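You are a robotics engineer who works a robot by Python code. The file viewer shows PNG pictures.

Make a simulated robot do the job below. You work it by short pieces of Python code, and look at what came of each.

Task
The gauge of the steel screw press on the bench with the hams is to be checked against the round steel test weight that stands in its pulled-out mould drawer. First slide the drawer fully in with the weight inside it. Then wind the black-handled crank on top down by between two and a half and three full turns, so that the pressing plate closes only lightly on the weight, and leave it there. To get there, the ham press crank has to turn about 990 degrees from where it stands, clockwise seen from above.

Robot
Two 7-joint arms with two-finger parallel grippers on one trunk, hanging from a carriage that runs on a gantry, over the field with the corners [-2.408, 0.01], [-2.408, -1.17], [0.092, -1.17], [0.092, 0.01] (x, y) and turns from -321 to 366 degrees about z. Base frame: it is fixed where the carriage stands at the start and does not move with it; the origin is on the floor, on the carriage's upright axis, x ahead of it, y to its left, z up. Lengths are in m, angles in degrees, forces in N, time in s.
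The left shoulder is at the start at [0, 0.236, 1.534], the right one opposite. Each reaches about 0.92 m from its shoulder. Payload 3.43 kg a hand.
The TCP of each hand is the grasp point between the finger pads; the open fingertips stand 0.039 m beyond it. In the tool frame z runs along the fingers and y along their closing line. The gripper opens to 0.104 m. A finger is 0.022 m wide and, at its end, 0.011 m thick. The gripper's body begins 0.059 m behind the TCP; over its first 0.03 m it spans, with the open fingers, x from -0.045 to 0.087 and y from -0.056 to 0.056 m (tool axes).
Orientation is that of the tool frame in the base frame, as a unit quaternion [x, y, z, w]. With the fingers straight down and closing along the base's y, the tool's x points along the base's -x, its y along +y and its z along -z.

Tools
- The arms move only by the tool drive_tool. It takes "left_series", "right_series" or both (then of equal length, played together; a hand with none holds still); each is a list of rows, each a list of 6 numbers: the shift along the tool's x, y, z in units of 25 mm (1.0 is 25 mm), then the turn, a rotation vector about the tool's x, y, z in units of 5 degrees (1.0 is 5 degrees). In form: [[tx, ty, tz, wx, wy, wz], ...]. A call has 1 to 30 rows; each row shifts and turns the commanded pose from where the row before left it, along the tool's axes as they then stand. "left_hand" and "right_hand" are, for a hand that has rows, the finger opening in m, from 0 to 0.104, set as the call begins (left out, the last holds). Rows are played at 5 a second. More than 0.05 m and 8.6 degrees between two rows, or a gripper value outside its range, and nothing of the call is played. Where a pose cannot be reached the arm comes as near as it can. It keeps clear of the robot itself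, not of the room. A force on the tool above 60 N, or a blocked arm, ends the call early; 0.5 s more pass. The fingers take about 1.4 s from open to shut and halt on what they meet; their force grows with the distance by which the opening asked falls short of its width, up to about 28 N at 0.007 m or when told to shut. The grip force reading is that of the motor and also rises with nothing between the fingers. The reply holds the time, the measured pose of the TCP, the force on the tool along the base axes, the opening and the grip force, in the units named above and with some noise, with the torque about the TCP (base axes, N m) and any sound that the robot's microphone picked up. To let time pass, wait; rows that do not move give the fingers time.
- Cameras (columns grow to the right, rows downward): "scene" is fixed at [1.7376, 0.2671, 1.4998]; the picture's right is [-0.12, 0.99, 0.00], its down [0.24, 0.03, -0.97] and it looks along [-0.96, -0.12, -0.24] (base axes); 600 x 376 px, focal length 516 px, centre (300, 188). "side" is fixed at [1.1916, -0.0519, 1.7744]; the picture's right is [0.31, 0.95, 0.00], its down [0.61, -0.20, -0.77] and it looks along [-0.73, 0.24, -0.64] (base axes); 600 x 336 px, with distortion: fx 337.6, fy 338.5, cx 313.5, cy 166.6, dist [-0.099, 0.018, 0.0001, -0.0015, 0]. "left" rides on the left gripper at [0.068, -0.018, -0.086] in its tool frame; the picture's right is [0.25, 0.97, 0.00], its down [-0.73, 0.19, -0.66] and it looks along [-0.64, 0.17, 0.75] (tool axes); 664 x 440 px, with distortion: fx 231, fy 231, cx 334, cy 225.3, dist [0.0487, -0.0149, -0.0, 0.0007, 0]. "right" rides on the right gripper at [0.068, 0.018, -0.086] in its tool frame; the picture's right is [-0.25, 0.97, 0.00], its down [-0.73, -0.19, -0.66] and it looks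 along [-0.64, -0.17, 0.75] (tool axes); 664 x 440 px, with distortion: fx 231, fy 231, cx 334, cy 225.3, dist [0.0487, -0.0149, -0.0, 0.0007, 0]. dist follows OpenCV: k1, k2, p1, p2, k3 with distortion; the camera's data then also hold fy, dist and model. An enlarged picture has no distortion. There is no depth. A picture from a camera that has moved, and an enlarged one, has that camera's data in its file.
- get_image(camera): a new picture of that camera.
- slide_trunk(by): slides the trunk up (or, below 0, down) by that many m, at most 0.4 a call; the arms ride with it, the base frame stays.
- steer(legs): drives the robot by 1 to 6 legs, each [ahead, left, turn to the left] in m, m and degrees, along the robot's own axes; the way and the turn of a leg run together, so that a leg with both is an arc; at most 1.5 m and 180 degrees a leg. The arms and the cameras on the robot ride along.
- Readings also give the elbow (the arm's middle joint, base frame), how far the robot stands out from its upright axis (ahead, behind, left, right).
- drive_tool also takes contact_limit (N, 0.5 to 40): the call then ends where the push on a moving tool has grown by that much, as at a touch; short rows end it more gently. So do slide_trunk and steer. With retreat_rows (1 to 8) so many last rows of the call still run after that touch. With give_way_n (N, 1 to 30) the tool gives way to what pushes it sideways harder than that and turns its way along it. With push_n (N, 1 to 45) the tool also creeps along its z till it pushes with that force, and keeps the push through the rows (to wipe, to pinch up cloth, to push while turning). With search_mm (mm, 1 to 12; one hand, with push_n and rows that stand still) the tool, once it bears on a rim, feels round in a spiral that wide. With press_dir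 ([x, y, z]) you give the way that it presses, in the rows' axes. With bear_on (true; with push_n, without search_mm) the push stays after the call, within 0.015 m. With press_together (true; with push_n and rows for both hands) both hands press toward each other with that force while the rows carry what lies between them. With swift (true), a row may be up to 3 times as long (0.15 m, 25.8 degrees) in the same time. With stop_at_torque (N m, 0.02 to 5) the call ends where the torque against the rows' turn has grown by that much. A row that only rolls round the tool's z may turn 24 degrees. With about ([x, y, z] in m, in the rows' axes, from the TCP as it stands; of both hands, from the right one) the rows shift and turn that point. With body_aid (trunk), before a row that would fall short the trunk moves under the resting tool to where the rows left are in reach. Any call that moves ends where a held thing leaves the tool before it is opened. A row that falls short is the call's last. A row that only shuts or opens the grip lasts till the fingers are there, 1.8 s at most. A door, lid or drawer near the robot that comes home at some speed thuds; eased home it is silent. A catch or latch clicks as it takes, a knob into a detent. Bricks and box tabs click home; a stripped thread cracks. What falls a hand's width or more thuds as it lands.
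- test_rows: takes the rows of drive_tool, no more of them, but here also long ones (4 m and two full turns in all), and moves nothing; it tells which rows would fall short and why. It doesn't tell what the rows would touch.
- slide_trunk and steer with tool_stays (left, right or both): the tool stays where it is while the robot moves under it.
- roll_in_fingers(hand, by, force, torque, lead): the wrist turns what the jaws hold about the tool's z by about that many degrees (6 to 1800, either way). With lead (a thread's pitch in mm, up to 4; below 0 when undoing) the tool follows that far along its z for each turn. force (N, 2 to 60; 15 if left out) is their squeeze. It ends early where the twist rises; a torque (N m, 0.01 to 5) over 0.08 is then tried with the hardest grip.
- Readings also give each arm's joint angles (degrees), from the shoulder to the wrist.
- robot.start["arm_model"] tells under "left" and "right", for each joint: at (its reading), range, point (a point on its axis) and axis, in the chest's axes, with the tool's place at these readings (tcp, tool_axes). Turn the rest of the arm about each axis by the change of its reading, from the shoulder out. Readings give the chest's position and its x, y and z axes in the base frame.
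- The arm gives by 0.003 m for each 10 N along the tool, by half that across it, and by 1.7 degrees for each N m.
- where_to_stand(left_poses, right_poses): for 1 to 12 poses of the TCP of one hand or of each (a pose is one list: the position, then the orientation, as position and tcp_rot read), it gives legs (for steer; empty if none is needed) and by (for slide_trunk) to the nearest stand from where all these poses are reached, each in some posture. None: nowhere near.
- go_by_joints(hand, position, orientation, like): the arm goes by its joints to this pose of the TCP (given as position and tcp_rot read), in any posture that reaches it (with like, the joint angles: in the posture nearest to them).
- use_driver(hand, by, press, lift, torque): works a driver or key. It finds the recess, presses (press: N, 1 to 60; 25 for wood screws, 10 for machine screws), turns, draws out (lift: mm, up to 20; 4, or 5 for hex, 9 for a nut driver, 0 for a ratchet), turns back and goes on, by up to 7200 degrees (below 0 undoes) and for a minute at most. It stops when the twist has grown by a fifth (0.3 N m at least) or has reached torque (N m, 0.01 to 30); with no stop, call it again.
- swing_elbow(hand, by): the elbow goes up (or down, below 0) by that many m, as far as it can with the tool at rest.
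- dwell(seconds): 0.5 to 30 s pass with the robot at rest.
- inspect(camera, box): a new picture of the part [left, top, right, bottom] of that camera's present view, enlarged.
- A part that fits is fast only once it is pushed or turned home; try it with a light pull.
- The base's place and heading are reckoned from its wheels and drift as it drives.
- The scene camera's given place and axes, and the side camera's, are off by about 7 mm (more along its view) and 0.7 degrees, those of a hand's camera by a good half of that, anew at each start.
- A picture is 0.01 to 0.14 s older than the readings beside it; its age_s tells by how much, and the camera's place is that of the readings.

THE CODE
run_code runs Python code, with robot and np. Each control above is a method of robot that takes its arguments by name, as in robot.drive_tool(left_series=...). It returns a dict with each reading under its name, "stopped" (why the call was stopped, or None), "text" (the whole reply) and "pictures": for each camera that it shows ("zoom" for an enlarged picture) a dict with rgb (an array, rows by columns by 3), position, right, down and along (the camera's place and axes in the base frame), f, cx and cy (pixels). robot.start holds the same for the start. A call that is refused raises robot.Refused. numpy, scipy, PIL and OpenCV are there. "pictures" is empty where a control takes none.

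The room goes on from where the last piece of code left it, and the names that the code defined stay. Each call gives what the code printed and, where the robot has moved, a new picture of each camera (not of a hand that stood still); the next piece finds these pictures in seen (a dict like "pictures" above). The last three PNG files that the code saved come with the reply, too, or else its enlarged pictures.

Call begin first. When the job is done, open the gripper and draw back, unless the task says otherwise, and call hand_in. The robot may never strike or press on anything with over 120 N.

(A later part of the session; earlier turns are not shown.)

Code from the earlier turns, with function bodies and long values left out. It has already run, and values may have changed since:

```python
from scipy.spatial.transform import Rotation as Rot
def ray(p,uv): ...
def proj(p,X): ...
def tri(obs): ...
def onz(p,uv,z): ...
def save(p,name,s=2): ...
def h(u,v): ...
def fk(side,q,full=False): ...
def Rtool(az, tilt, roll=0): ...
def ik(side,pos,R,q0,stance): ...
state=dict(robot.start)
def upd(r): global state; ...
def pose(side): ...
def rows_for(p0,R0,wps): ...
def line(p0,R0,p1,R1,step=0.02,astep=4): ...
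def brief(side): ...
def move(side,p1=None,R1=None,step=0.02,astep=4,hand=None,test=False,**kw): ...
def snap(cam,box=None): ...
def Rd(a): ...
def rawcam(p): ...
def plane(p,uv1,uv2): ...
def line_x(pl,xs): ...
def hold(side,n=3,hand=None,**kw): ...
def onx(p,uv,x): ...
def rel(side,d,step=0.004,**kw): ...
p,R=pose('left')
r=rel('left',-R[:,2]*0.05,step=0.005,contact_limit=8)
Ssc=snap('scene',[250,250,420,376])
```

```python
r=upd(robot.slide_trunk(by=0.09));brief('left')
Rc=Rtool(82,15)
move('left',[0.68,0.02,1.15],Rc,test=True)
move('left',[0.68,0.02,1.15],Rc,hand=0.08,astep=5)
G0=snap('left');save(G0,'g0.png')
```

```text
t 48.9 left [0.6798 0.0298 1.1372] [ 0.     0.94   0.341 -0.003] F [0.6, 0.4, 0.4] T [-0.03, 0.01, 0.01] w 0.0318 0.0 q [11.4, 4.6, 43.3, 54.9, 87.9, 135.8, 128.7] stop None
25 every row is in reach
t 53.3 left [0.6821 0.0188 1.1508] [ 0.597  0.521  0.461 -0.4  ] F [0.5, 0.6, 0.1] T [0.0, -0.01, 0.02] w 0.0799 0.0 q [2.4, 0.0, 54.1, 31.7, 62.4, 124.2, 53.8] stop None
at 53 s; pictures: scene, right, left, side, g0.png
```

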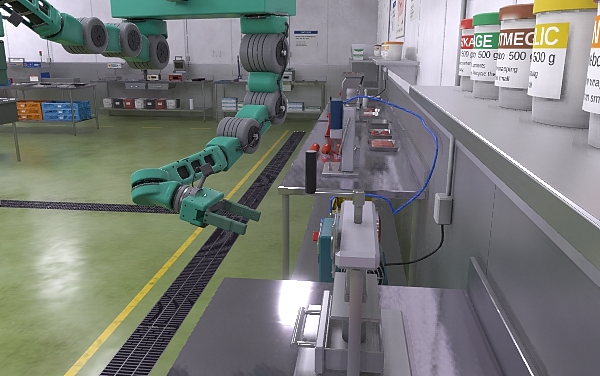

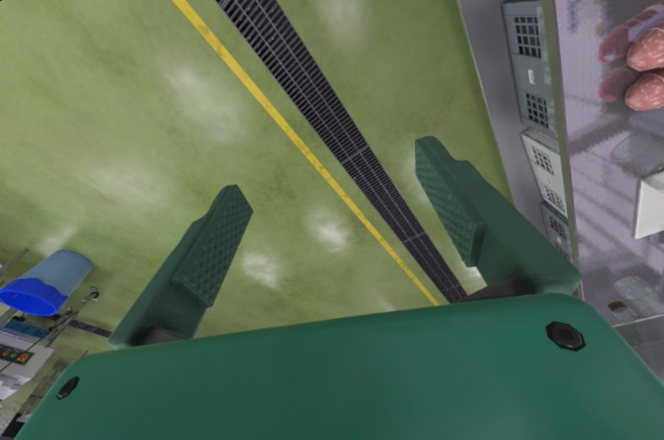

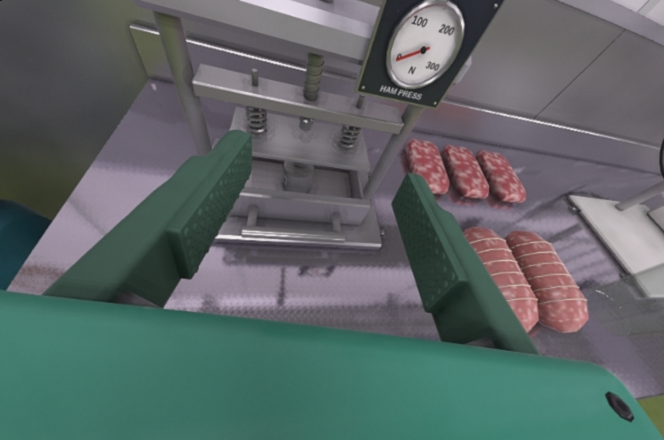

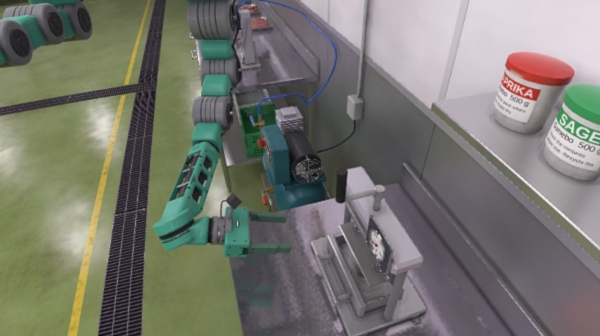

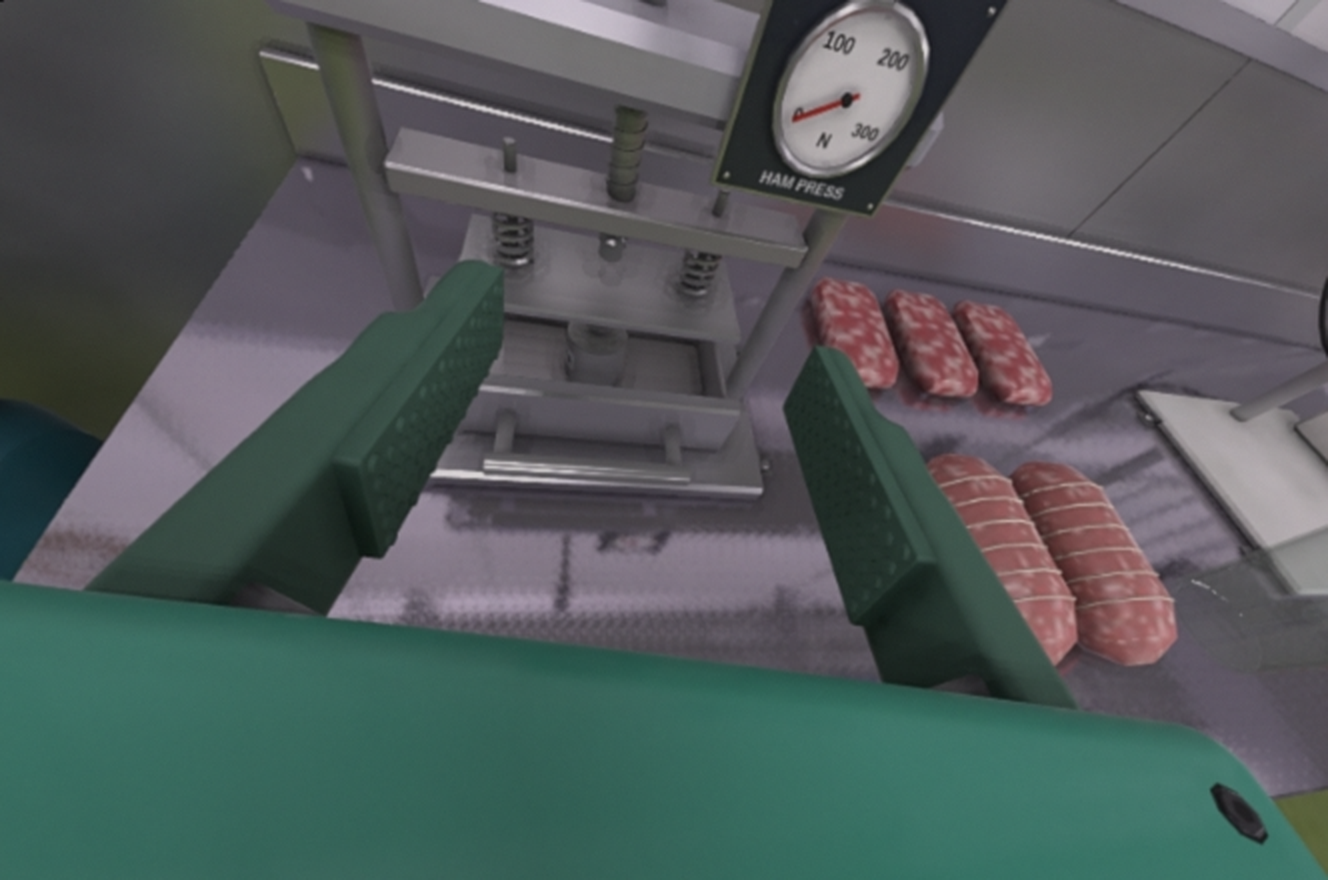

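```python
move('left',[0.68,0.03,1.37],Rc)
W1=snap('left',[190,0,490,200]);save(W1,'w1.png')
move('left',[0.63,0.10,1.37],Rc)
W2=snap('left',[260,0,560,230]);save(W2,'w2.png')
move('left',[0.74,0.10,1.37],Rc)
W3=snap('left',[120,0,420,200]);save(W3,'w3.png')
```

```text
t 55.9 left [0.6788 0.0307 1.3706] [ 0.598  0.52   0.461 -0.399] F [-0.2, 0.6, -0.5] T [0.01, -0.01, -0.01] w 0.0799 0.1 q [3.5, -3.1, 74.7, 40.0, 51.8, 132.5, 22.7] stop None
t 57.3 left [0.6294 0.1014 1.3699] [ 0.601  0.518  0.459 -0.4  ] F [-0.3, 0.3, -0.5] T [-0.02, 0.02, 0.01] w 0.0799 0.1 q [9.8, -22.5, 81.8, 55.4, 59.0, 123.9, 23.4] stop None
t 59.0 left [0.7392 0.0995 1.3699] [ 0.597  0.521  0.46  -0.401] F [-0.6, 0.4, 1.2] T [-0.01, 0.02, -0.04] w 0.0799 0.0 q [12.2, 10.4, 64.8, 33.8, 63.2, 118.9, 31.8] stop None
at 59 s; pictures: scene, left, side, w1.png, w2.png, w3.png
```

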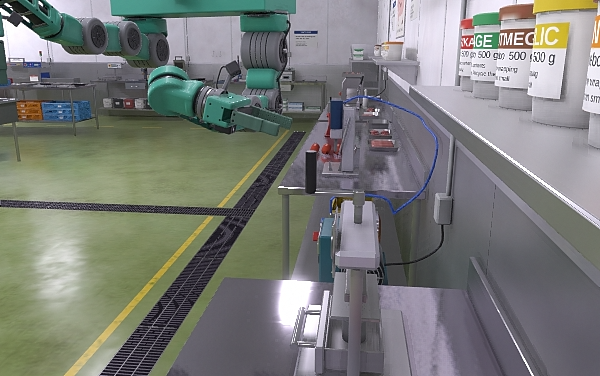

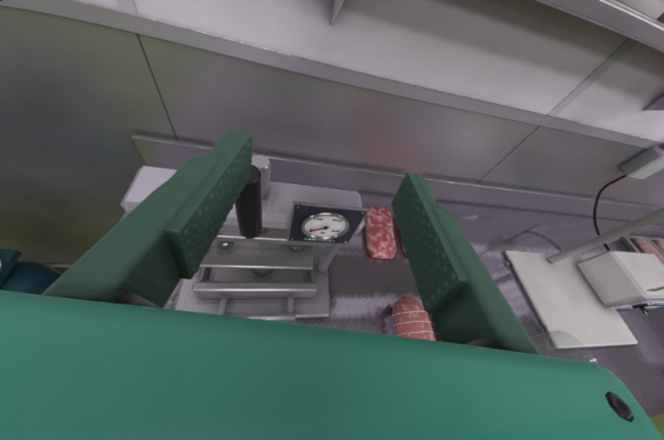

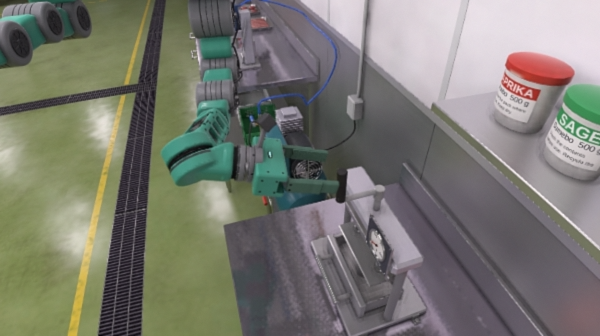

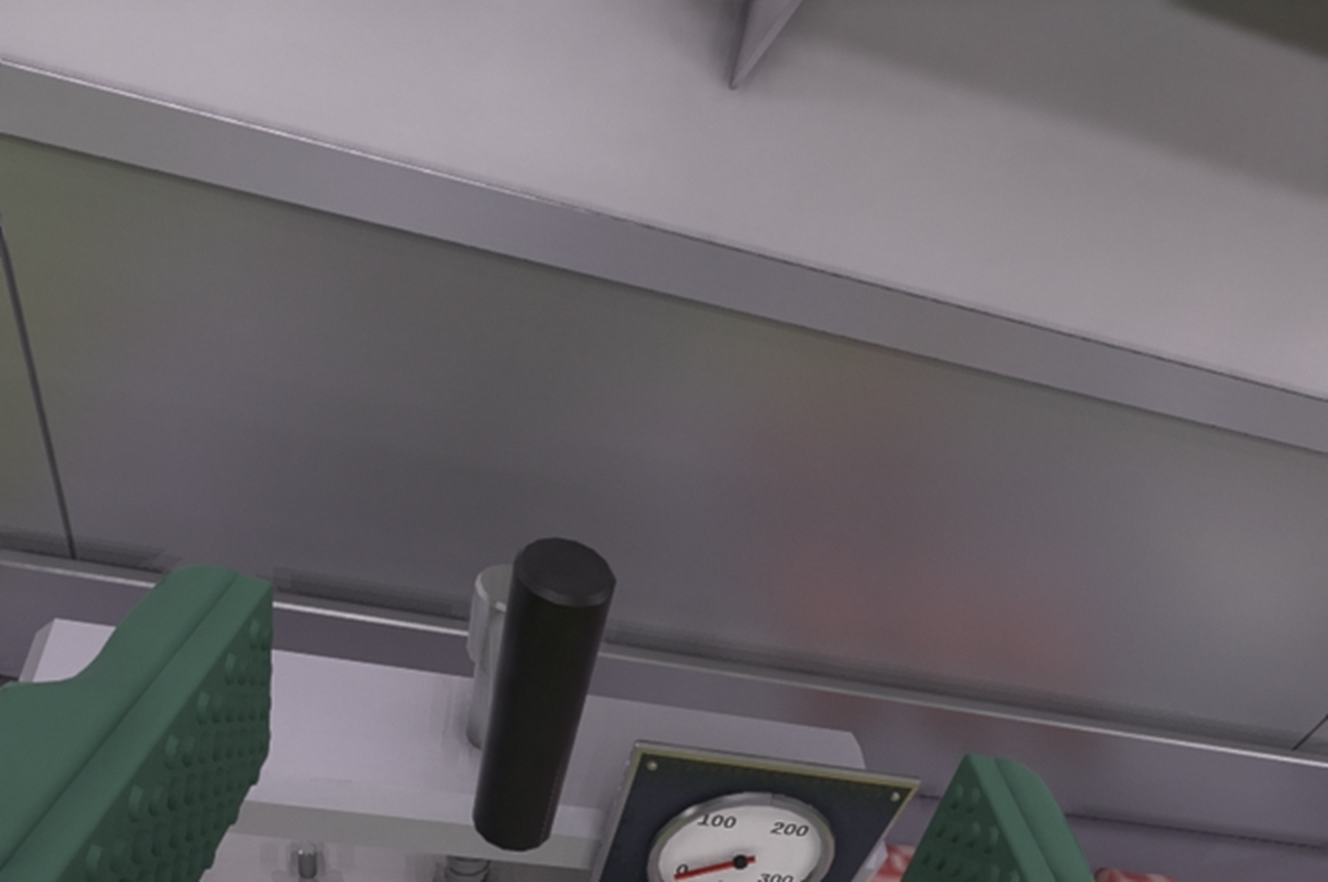

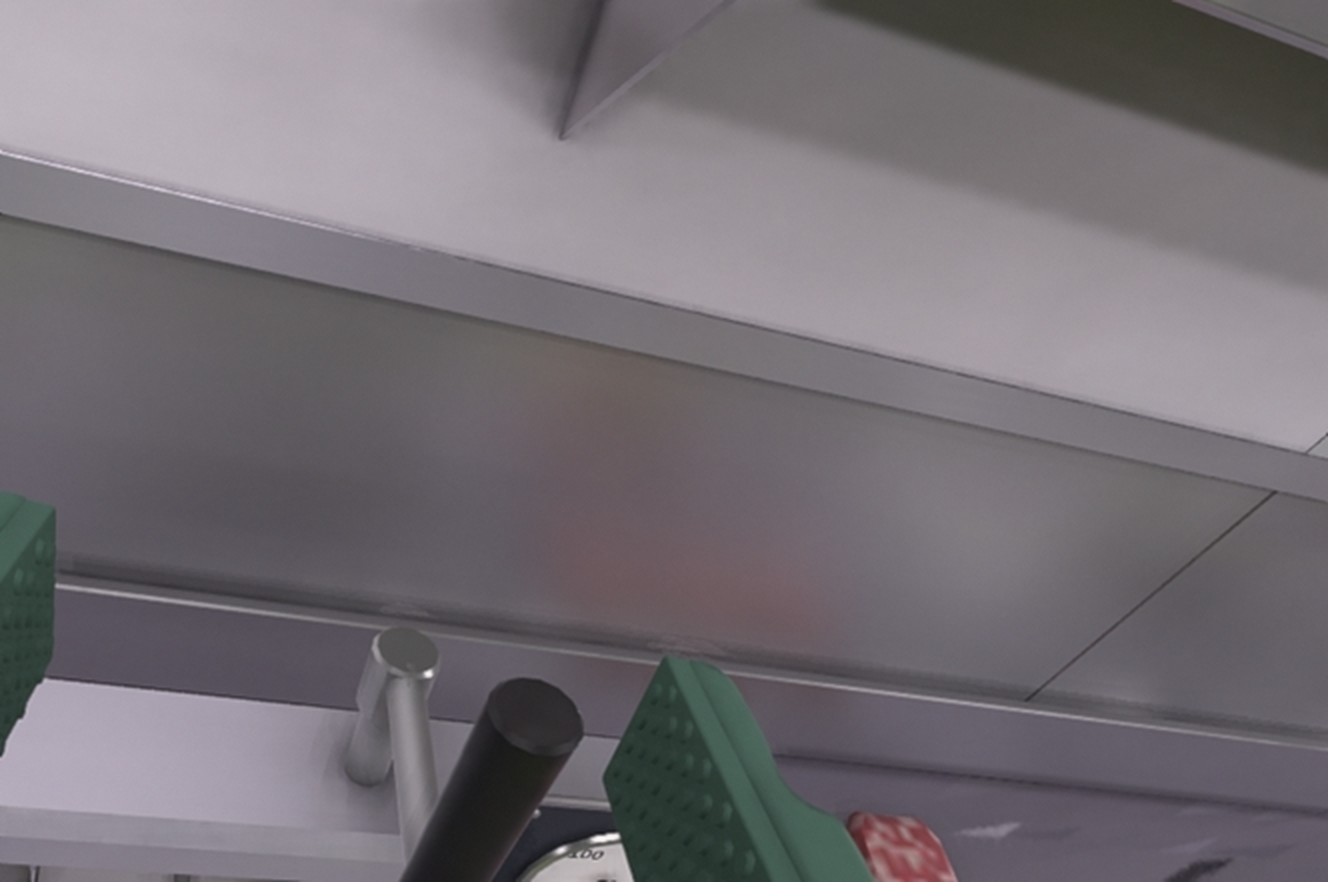

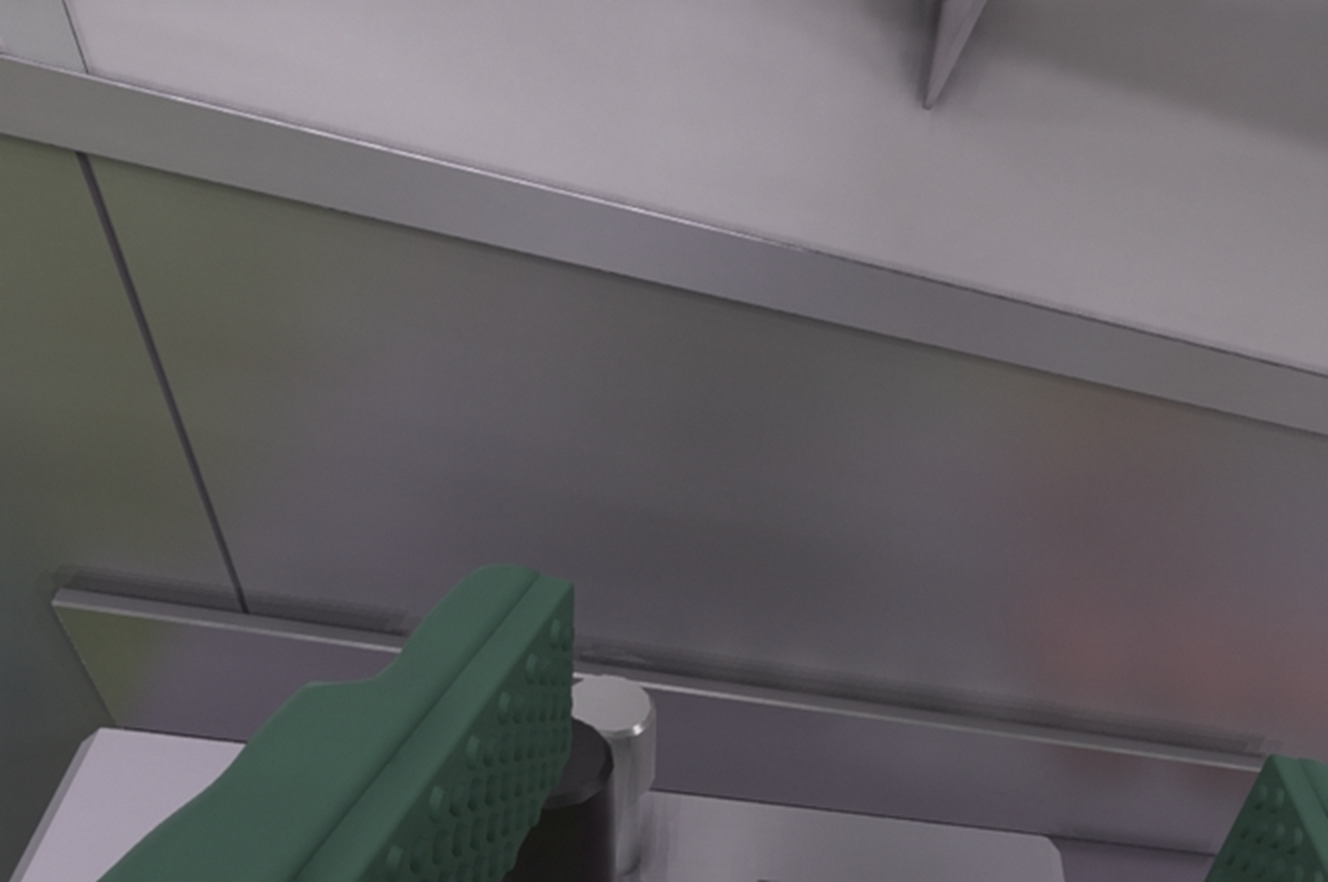

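```python
Ht,e=tri([(W1,h(564,568)),(W2,h(535,714)),(W3,h(558,757))]);print('handle top',Ht,e)
print(tri([(W1,h(564,568)),(W2,h(535,714))]))
Hb,e=tri([(W1,h(508,587)),(W2,h(407,651)),(W3,h(611,703))]);print('hub top',Hb,e)
print(tri([(W2,h(407,651)),(W3,h(611,703))]))
print('bracket',*tri([(W1,h(734,88)),(W2,h(563,137)),(W3,h(928,107))]))
print('gauge tl',*tri([(W1,h(637,743)),(rawcam(W3),(294,203))]))
Ssc=snap('scene',[150,40,470,240]);save(Ssc,'s.png')
p,R=pose('left')
for X in (Ht,Hb,p+R@[0,0.045,0.036],p+R@[0,-0.045,0.036]): print(proj(Ssc,X)*2)
```

```text
handle top [0.6879 0.1773 1.3121] [0.0016 0.0002 0.0014]
(array([0.686 , 0.1738, 1.3158]), array([0.0001, 0.0001]))
hub top [0.6869 0.2746 1.2351] [0.0014 0.0007 0.0009]
(array([0.6876, 0.2749, 1.2347]), array([0.0003, 0.0003]))
bracket [0.7888 0.609  1.2945] [0.0006 0.0005 0.0011]
gauge tl [0.7329 0.2277 1.2161] [0.001 0.001]
[627.5855 419.4891]
[801.2861 559.6899]
[511.7567 356.3411]
[557.8716 333.2129]
at 59 s; pictures: s.png
```

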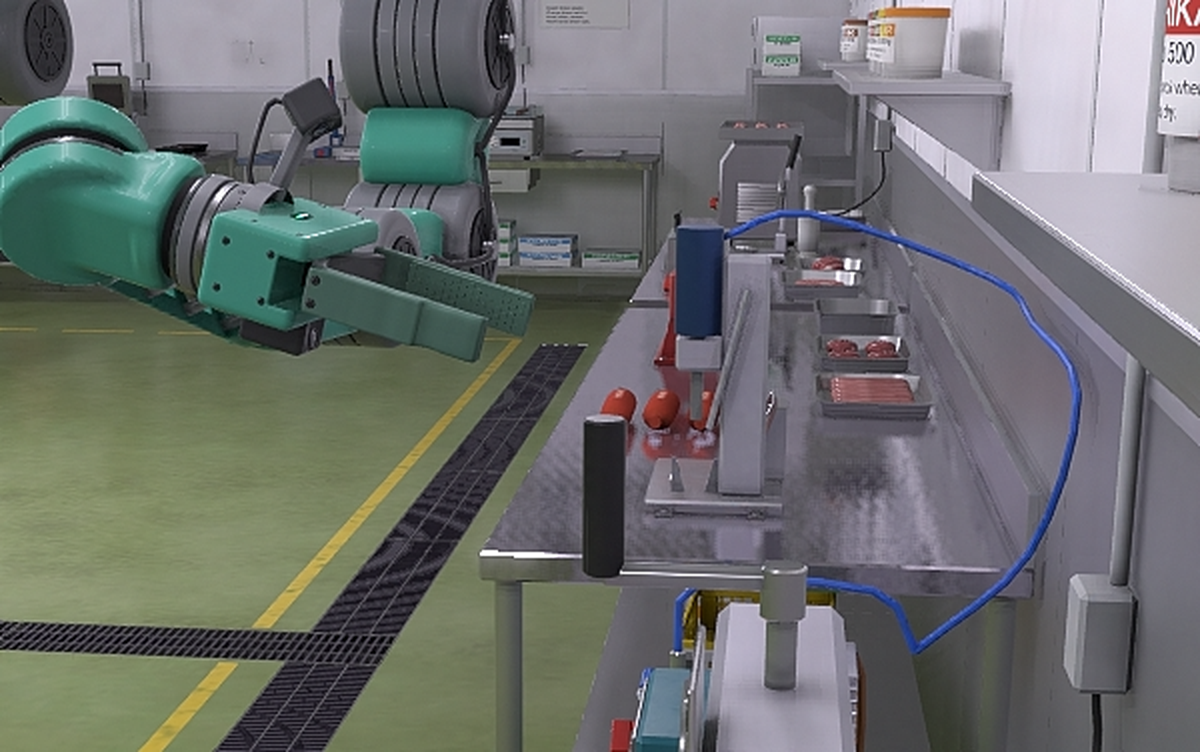

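```python
Hg=np.array([0.688,0.180,1.282])
move('left',[0.678,0.10,1.33],Rc,step=0.015)
move('left',Hg-Rc[:,2]*0.07,Rc,step=0.01,hand=0.06)
move('left',Hg,Rc,step=0.005,contact_limit=4)
Ssc=snap('scene',[240,100,400,220]);save(Ssc,'s.png')
Ssd=snap('side',[260,120,410,230]);save(Ssd,'s2.png')
```

```text
t 60.5 left [0.6802 0.099  1.3301] [ 0.597  0.52   0.462 -0.399] F [-0.7, 0.1, 0.0] T [0.0, -0.01, 0.0] w 0.0799 0.1 q [11.0, -9.9, 72.5, 45.1, 62.6, 119.8, 32.9] stop None
t 62.0 left [0.6785 0.1137 1.2994] [ 0.601  0.521  0.457 -0.399] F [0.5, 0.9, -0.1] T [0.02, 0.0, 0.0] w 0.0599 0.0 q [12.6, -11.2, 70.3, 45.9, 65.5, 116.9, 36.5] stop None
t 65.3 left [0.6871 0.1805 1.2833] [ 0.601  0.522  0.456 -0.399] F [-0.3, 0.2, 0.3] T [0.0, 0.0, -0.02] w 0.0599 0.1 q [20.2, -10.1, 66.7, 46.9, 72.8, 106.3, 41.3] stop None
at 65 s; pictures: scene, left, side, s.png, s2.png
```

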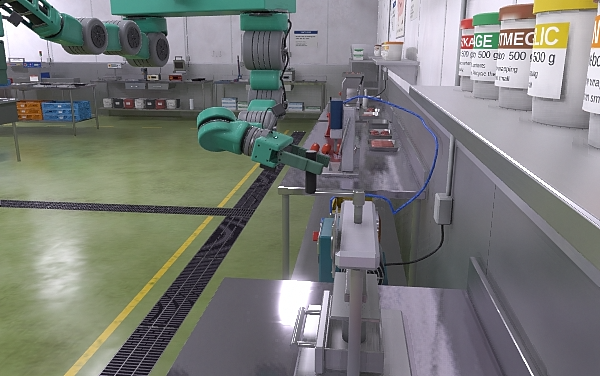

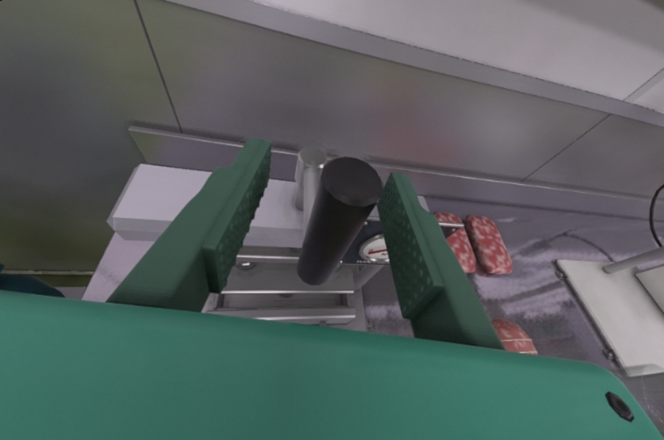

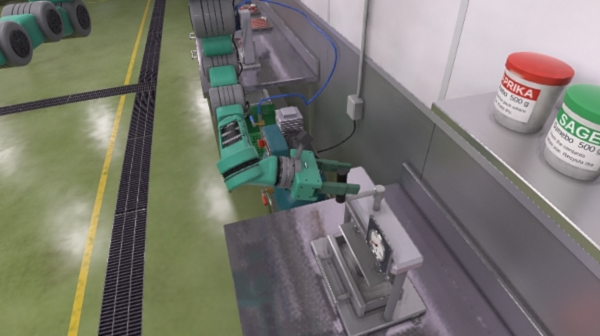

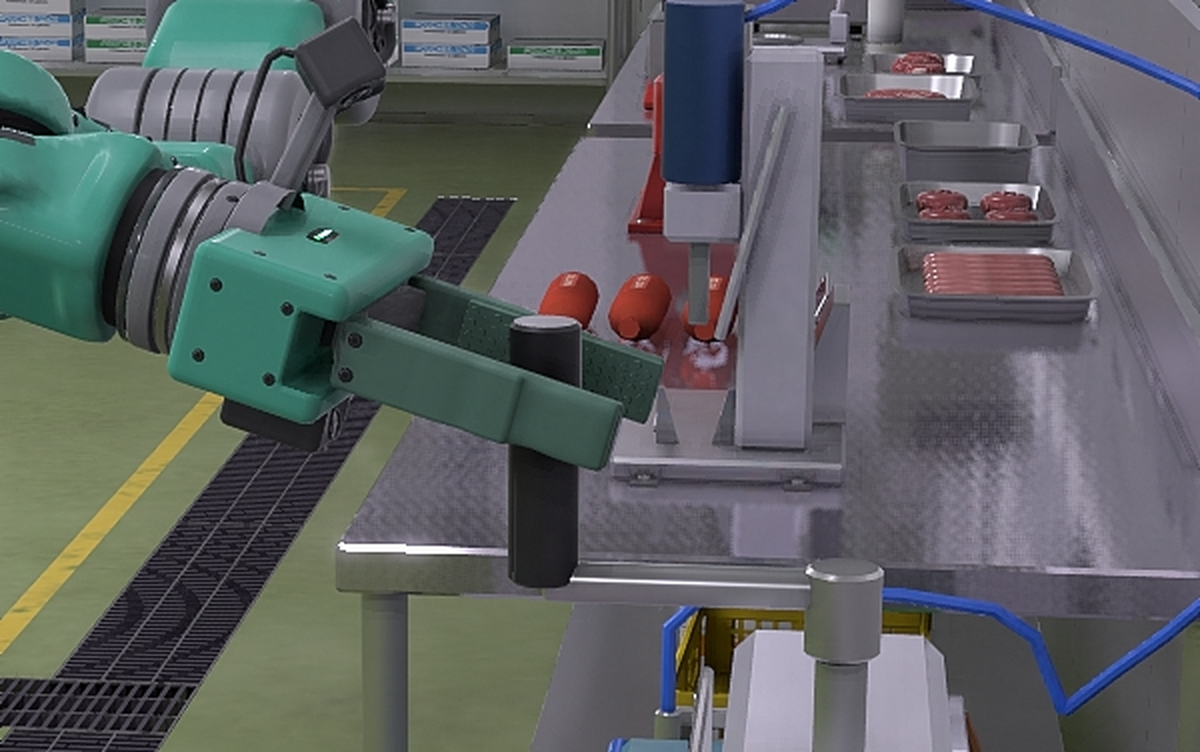

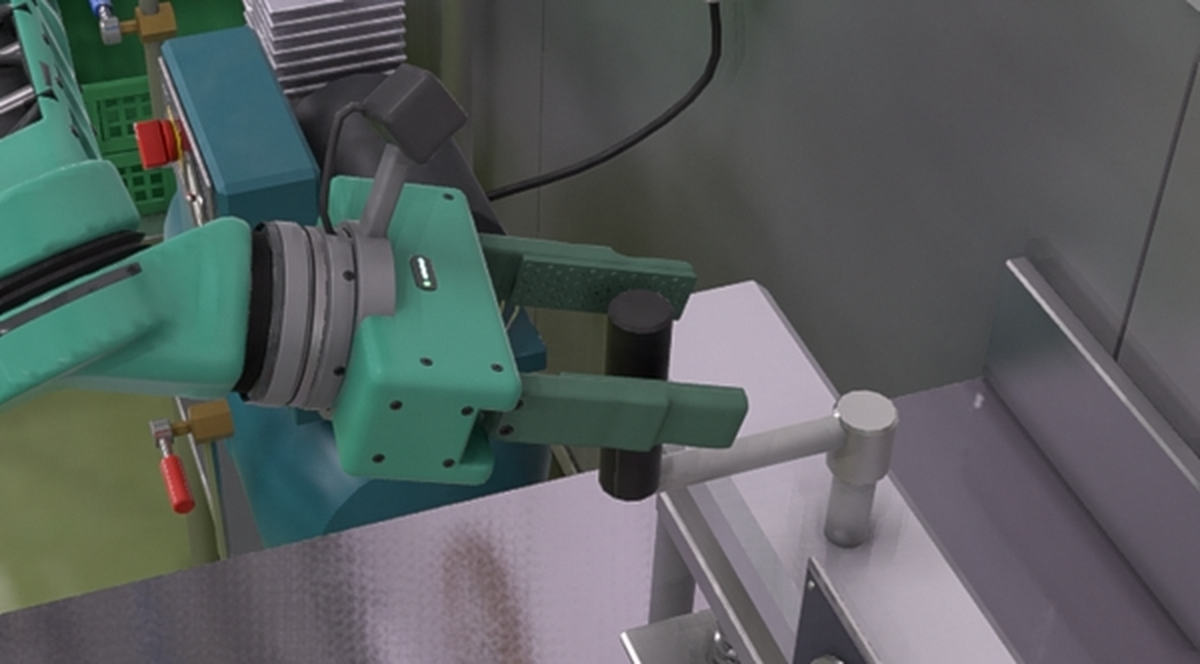

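```python
L=seen['left'];p,R=pose('left')
Ht2,e=tri([(W1,h(564,568)),(W2,h(535,714)),(W3,h(558,757)),(L,(351,178))]);print(Ht2,e,R.T@(Ht2-p))
Hb2,e=tri([(W1,h(508,587)),(W2,h(407,651)),(W3,h(611,703)),(L,(313,156))]);print(Hb2,e)
# finger inner top corners, in the tool frame, on the plane x=+0.011
for uv in ((270.5,143),(390,174)):
    o,d=ray(L,uv);o=R.T@(o-p);d=R.T@d;print(o+d*(0.010-o[0])/d[0])
for x in (0.69,0.70,0.71):
    A=onx(Ssc,h(545,323),x);B=onx(Ssc,h(845,570),x);print(x,A,B,B[1]-A[1])
print(tri([(Ssc,h(545,323)),(Ssd,h(640,311))]),tri([(Ssc,h(845,570)),(Ssd,h(867,411))]))
print('tips',tri([(Ssc,h(620,402)),(Ssd,h(745,397))]),tri([(Ssc,h(663,360)),(Ssd,h(694,268))]))
print(p+R@[0.011,0.035,0.033],p+R@[0.011,-0.035,0.033])
```

```text
[0.6877 0.1786 1.3113] [0.0013 0.001  0.0017 0.0014] [ 0.0265  0.0007 -0.0092]
[0.6868 0.2751 1.2353] [0.0013 0.0008 0.0012 0.0012]
[ 0.01   -0.0396  0.0412]
[0.01   0.0325 0.0394]
0.69 [0.69   0.1648 1.3123] [0.69   0.2653 1.2313] 0.10047725356634724
0.7 [0.7    0.1658 1.3141] [0.7    0.2653 1.2339] 0.09951813507105947
0.71 [0.71   0.1667 1.3159] [0.71   0.2653 1.2365] 0.09855901657577171
(array([0.7097, 0.1679, 1.3167]), array([0.0014, 0.0014])) (array([0.7076, 0.2667, 1.237 ]), array([0.0018, 0.0018]))
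tips (array([0.7427, 0.1947, 1.2978]), array([0.0012, 0.0012])) (array([0.6749, 0.2042, 1.2989]), array([0.0016, 0.0016]))
[0.7265 0.2101 1.285 ] [0.6572 0.2197 1.2852]
at 65 s; pictures: none, as the robot has not moved
```

```python
move('left',[0.692,0.184,1.282],Rc,step=0.002,contact_limit=4)
p0,R0=pose('left')
def cpt(C,a,r=0.1): return C+r*np.array([np.cos(np.radians(a)),np.sin(np.radians(a)),0])
a0=-89.3
C=p0-0.1*np.array([np.cos(np.radians(a0)),np.sin(np.radians(a0)),0])
rows=rows_for(p0,R0,[(cpt(C,a0-15*i),R0) for i in range(1,25)])
print(robot.test_rows(left_series=rows)['text'])
hold('left',8,hand=0.0)
hold('left',3)
print(C)
```

```text
t 66.6 left [0.6938 0.1814 1.2818] [ 0.597  0.52   0.462 -0.399] F [-0.3, 0.3, 0.4] T [0.01, 0.01, -0.01] w 0.0599 0.0 q [20.5, -8.5, 65.6, 46.0, 72.7, 105.4, 42.6] stop None
every row is in reach
t 69.4 left [0.6936 0.1815 1.2816] [ 0.597  0.52   0.461 -0.4  ] F [-1.2, 0.1, 0.6] T [-0.03, 0.02, -0.09] w 0.0236 27.9 q [20.5, -8.6, 65.6, 46.0, 72.7, 105.4, 42.5] stop None
t 70.1 left [0.6936 0.1815 1.2816] [ 0.597  0.52   0.461 -0.4  ] F [-1.8, -0.1, -0.2] T [-0.01, 0.01, 0.09] w 0.0236 28.1 q [20.5, -8.6, 65.6, 46.0, 72.7, 105.4, 42.5] stop None
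[0.6926 0.2814 1.2818]
at 70 s; pictures: scene, left, side
```

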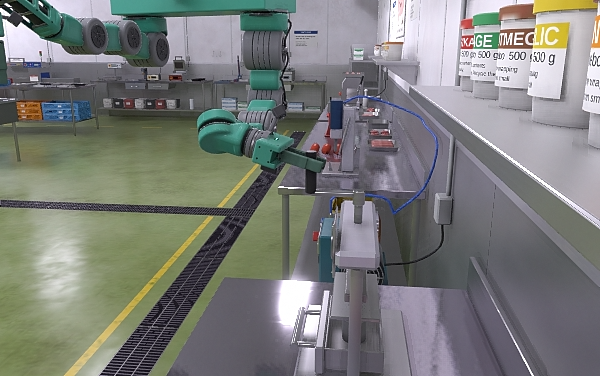

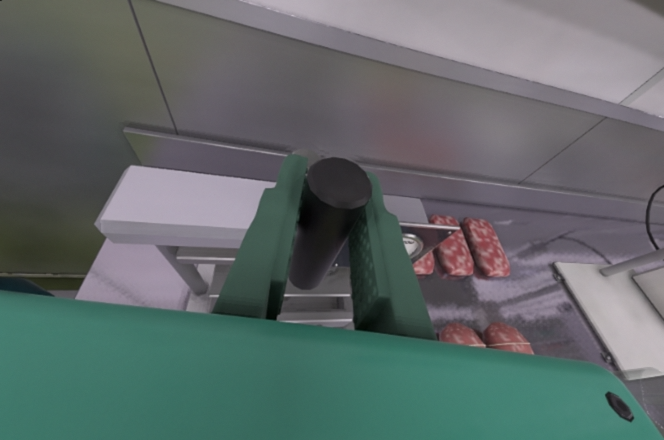

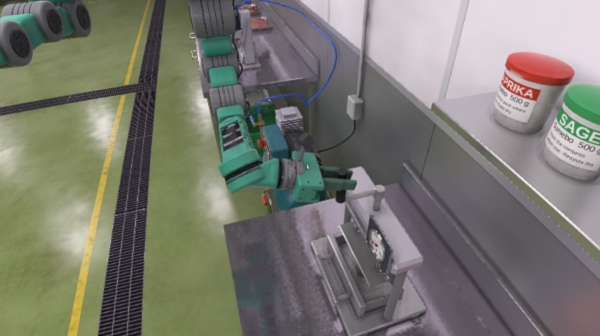

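```python
ang=a0; log=[]
def crank(deg,step=2.8,**kw):
    global ang
    n=int(np.ceil(abs(deg)/step));assert n<=30
    _,R=pose('left');R=R0
    pts=[cpt(C,ang-deg*i/n) for i in range(n+1)]
    rows=[[float(x) for x in R.T@(pts[i+1]-pts[i])/0.025]+[0,0,0] for i in range(n)]
    r=upd(robot.drive_tool(left_series=rows,**kw))
    p,Rm=pose('left')
    am=np.degrees(np.arctan2(*(p-C)[[1,0]]));tgt=ang-deg
    am=am+360*round((tgt-am)/360)
    ang=am if r['stopped'] else tgt
    F=np.array(state['left_wrist_force']);er=np.array([np.cos(np.radians(am)),np.sin(np.radians(am)),0]);et=np.array([er[1],-er[0],0])
    log.append((am,p,F))
    print('turned %.1f r %.4f z %.4f Fr %.1f Ft %.1f Fz %.1f'%(a0-am,np.linalg.norm((p-C)[:2]),p[2],F@er,F@et,F[2]),'T',state['left_ft_torque'],'w',state['left_grip_width'],'rot',np.degrees(Rot.from_matrix(Rm@R0.T).as_rotvec()).round(1),r['stopped'],[l for l in r['text'].split('\n') if 'heard' in l or 'short' in l])
    return r
for i in range(3):
    r=crank(20,contact_limit=20)
    if r['stopped']: break
Ssd=snap('side',[260,120,430,250]);save(Ssd,'s2.png')
```

```text
turned 19.0 r 0.1019 z 1.2823 Fr 2.0 Ft -6.4 Fz -0.4 T [0.09, 0.12, -0.2] w 0.0236 rot [ 0.2  0.2 -0.5] None []
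turned 38.0 r 0.1023 z 1.2821 Fr 0.9 Ft -8.9 Fz -0.1 T [0.05, 0.04, -0.52] w 0.023 rot [-0.1  0.1 -1.1] None []
turned 59.3 r 0.0997 z 1.2814 Fr -2.8 Ft -5.6 Fz 0.1 T [0.01, 0.07, -0.24] w 0.024 rot [-0.   0.2 -0.7] None []
at 76 s; pictures: scene, left, side, s2.png
```

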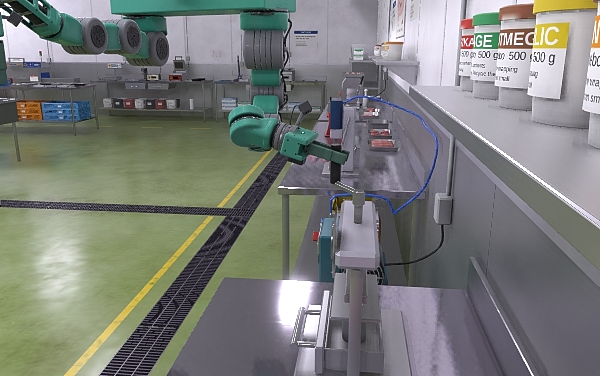

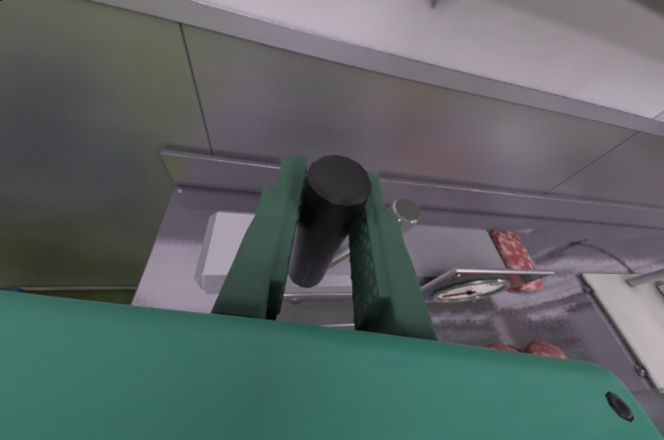

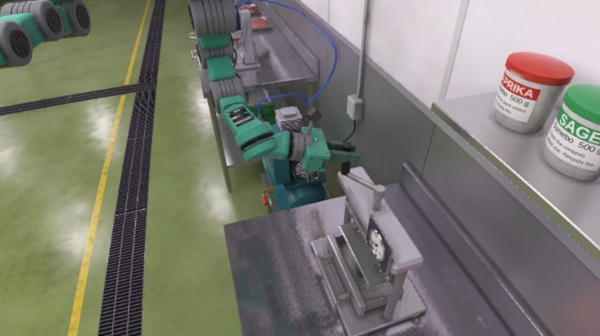

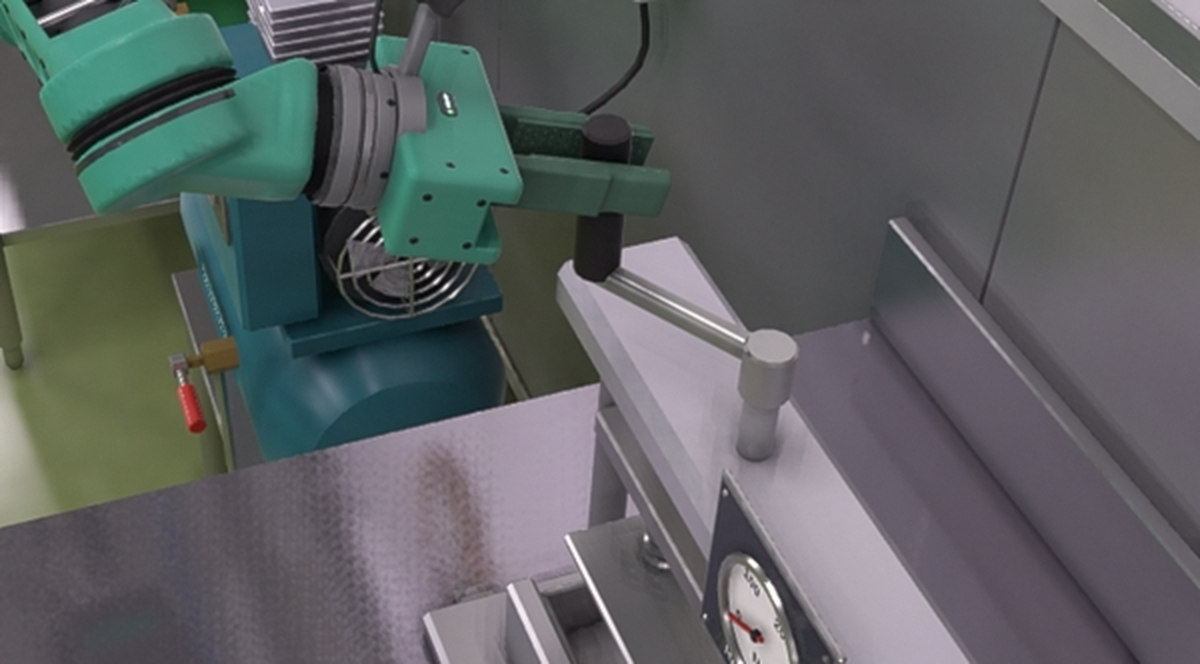

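```python
def htop(show=False):
    im=snap('left')['rgb'].astype(float)
    g=im[:,330:345].mean(axis=(1,2))
    dark=g<75
    v=[i for i in range(100,300) if dark[i:i+25].all()]
    return v[0] if v else None
print('handle top row',htop())
for i in range(6):
    r=crank(20,contact_limit=20);print('   top',htop())
    if r['stopped']: break
Ssc=snap('scene',[260,60,460,230]);save(Ssc,'s.png')
```

```text
handle top row 155
turned 78.0 r 0.0993 z 1.2818 Fr -1.8 Ft -7.5 Fz 0.2 T [0.11, 0.08, -0.46] w 0.0218 rot [-0.1  0.1 -1.1] None []
   top 157
turned 98.3 r 0.0996 z 1.2818 Fr -3.7 Ft -7.3 Fz -0.2 T [0.09, 0.07, -0.34] w 0.0237 rot [ 0.1  0.2 -0.7] None []
   top 163
turned 119.4 r 0.1013 z 1.2822 Fr 4.4 Ft -4.8 Fz 1.3 T [0.09, 0.06, -0.11] w 0.0226 rot [-0.   0.3 -0.1] None []
   top 171
turned 138.7 r 0.1063 z 1.2818 Fr 13.9 Ft -7.2 Fz 1.2 T [0.01, 0.07, -0.55] w 0.0235 rot [ 0.1  0.1 -0.6] None []
   top 178
turned 157.9 r 0.1098 z 1.2808 Fr 16.5 Ft -6.0 Fz -0.8 T [0.01, 0.0, -0.34] w 0.0235 rot [ 0.   0.2 -0.3] None []
   top 179
turned 176.9 r 0.1065 z 1.2813 Fr 14.3 Ft -5.8 Fz 0.6 T [0.07, -0.01, -0.46] w 0.0234 rot [ 0.1  0.2 -0.4] None []
   top 170
at 88 s; pictures: scene, left, side, s.png
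```

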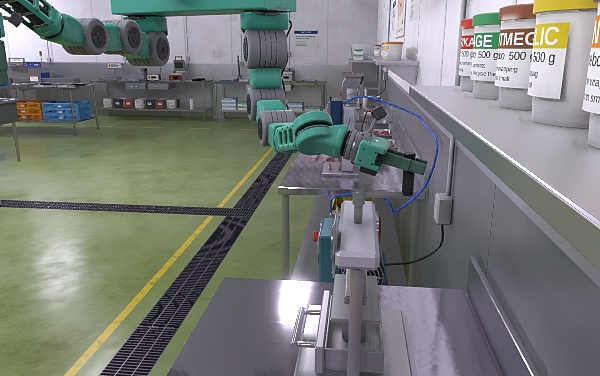

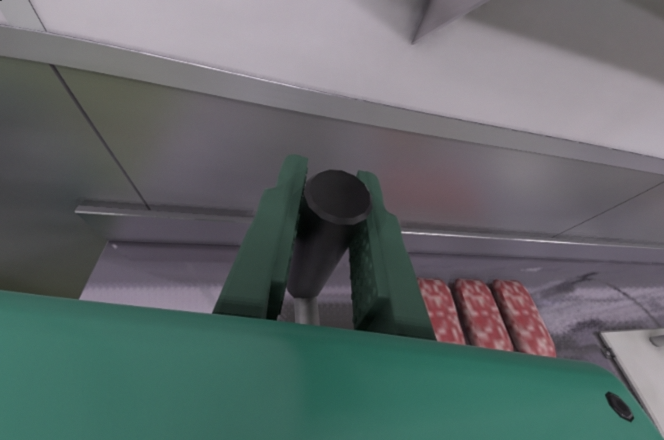

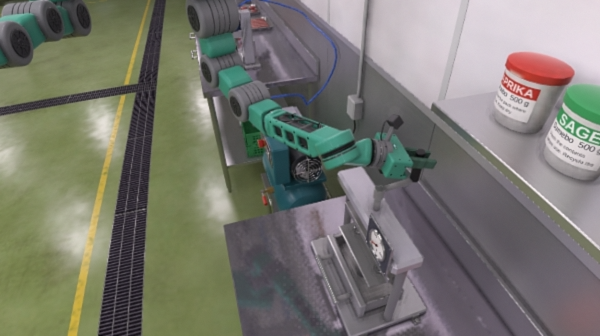

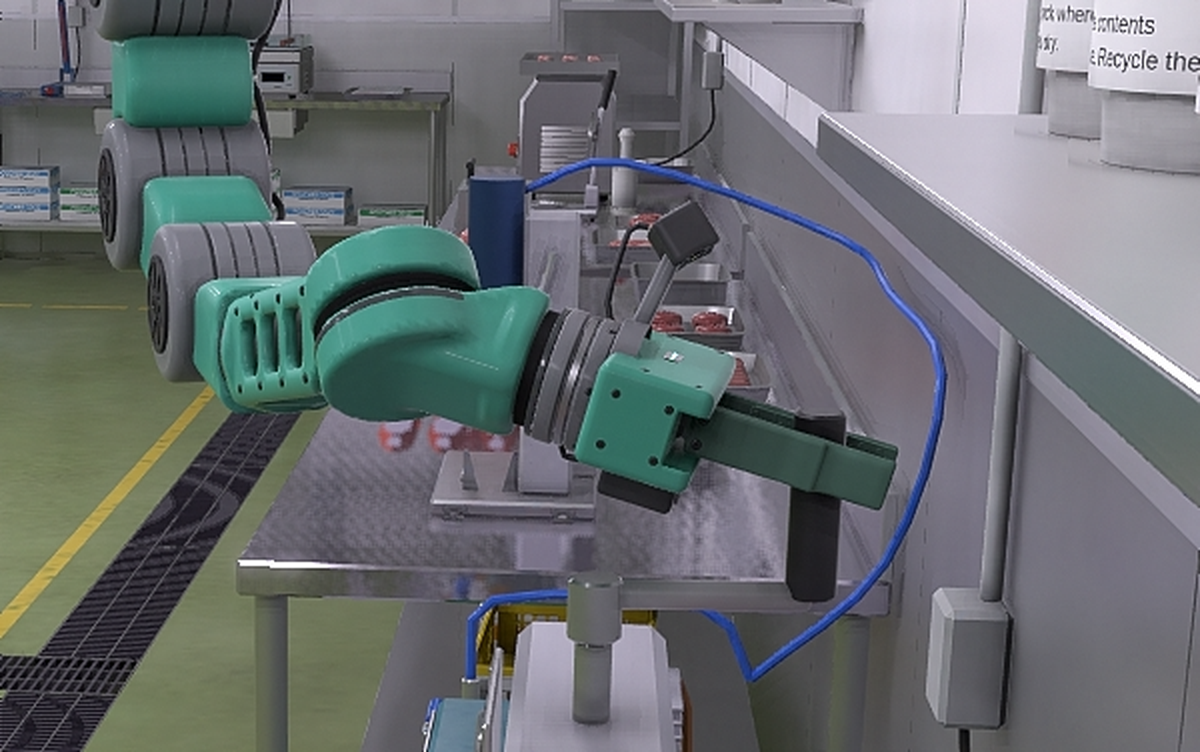

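```python
for i in range(9):
    r=crank(20,contact_limit=25);t=htop();print('   top',t)
    if r['stopped'] or t is None or t<128: break
Ssc=snap('scene',[240,100,420,376]);save(Ssc,'s.png')
```

```text
turned 198.7 r 0.1035 z 1.2812 Fr 3.2 Ft -5.0 Fz 0.8 T [0.08, 0.08, -0.24] w 0.0236 rot [ 0.1  0.2 -0.1] None []
   top 161
turned 216.8 r 0.1015 z 1.2811 Fr 1.0 Ft -9.8 Fz 1.3 T [0.06, 0.01, -0.61] w 0.0228 rot [ 0.1  0.2 -0.7] None []
   top 159
turned 238.2 r 0.0991 z 1.2826 Fr 0.5 Ft -6.1 Fz 1.1 T [0.04, 0.08, -0.29] w 0.024 rot [ 0.1  0.2 -0.4] None []
   top 155
turned 257.6 r 0.0978 z 1.2823 Fr -0.6 Ft -5.3 Fz -0.8 T [0.11, 0.1, -0.15] w 0.0221 rot [ 0.   0.2 -0.3] None []
   top 150
turned 278.0 r 0.0997 z 1.2806 Fr 4.6 Ft -7.0 Fz 0.5 T [0.03, 0.02, -0.31] w 0.0241 rot [ 0.1  0.2 -0.4] None []
   top 144
turned 298.8 r 0.1025 z 1.2818 Fr 11.7 Ft -4.9 Fz -0.1 T [0.06, 0.16, -0.24] w 0.0234 rot [ 0.   0.2 -0.5] None []
   top 138
turned 319.4 r 0.1079 z 1.2811 Fr 20.3 Ft -11.0 Fz 0.6 T [0.02, 0.04, -0.69] w 0.0234 rot [-0.2  0.3 -1.8] None []
   top 133
turned 339.6 r 0.1115 z 1.2816 Fr 24.1 Ft -7.4 Fz -0.1 T [0.05, 0.11, -0.4] w 0.0235 rot [-0.1  0.2 -1.1] None []
   top 134
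turned 358.6 r 0.1089 z 1.2810 Fr 19.6 Ft -8.2 Fz 0.9 T [0.01, 0.12, -0.52] w 0.0231 rot [-0.1  0.2 -1.3] None []
   top 140
at 107 s; pictures: scene, right, left, side, s.png
```

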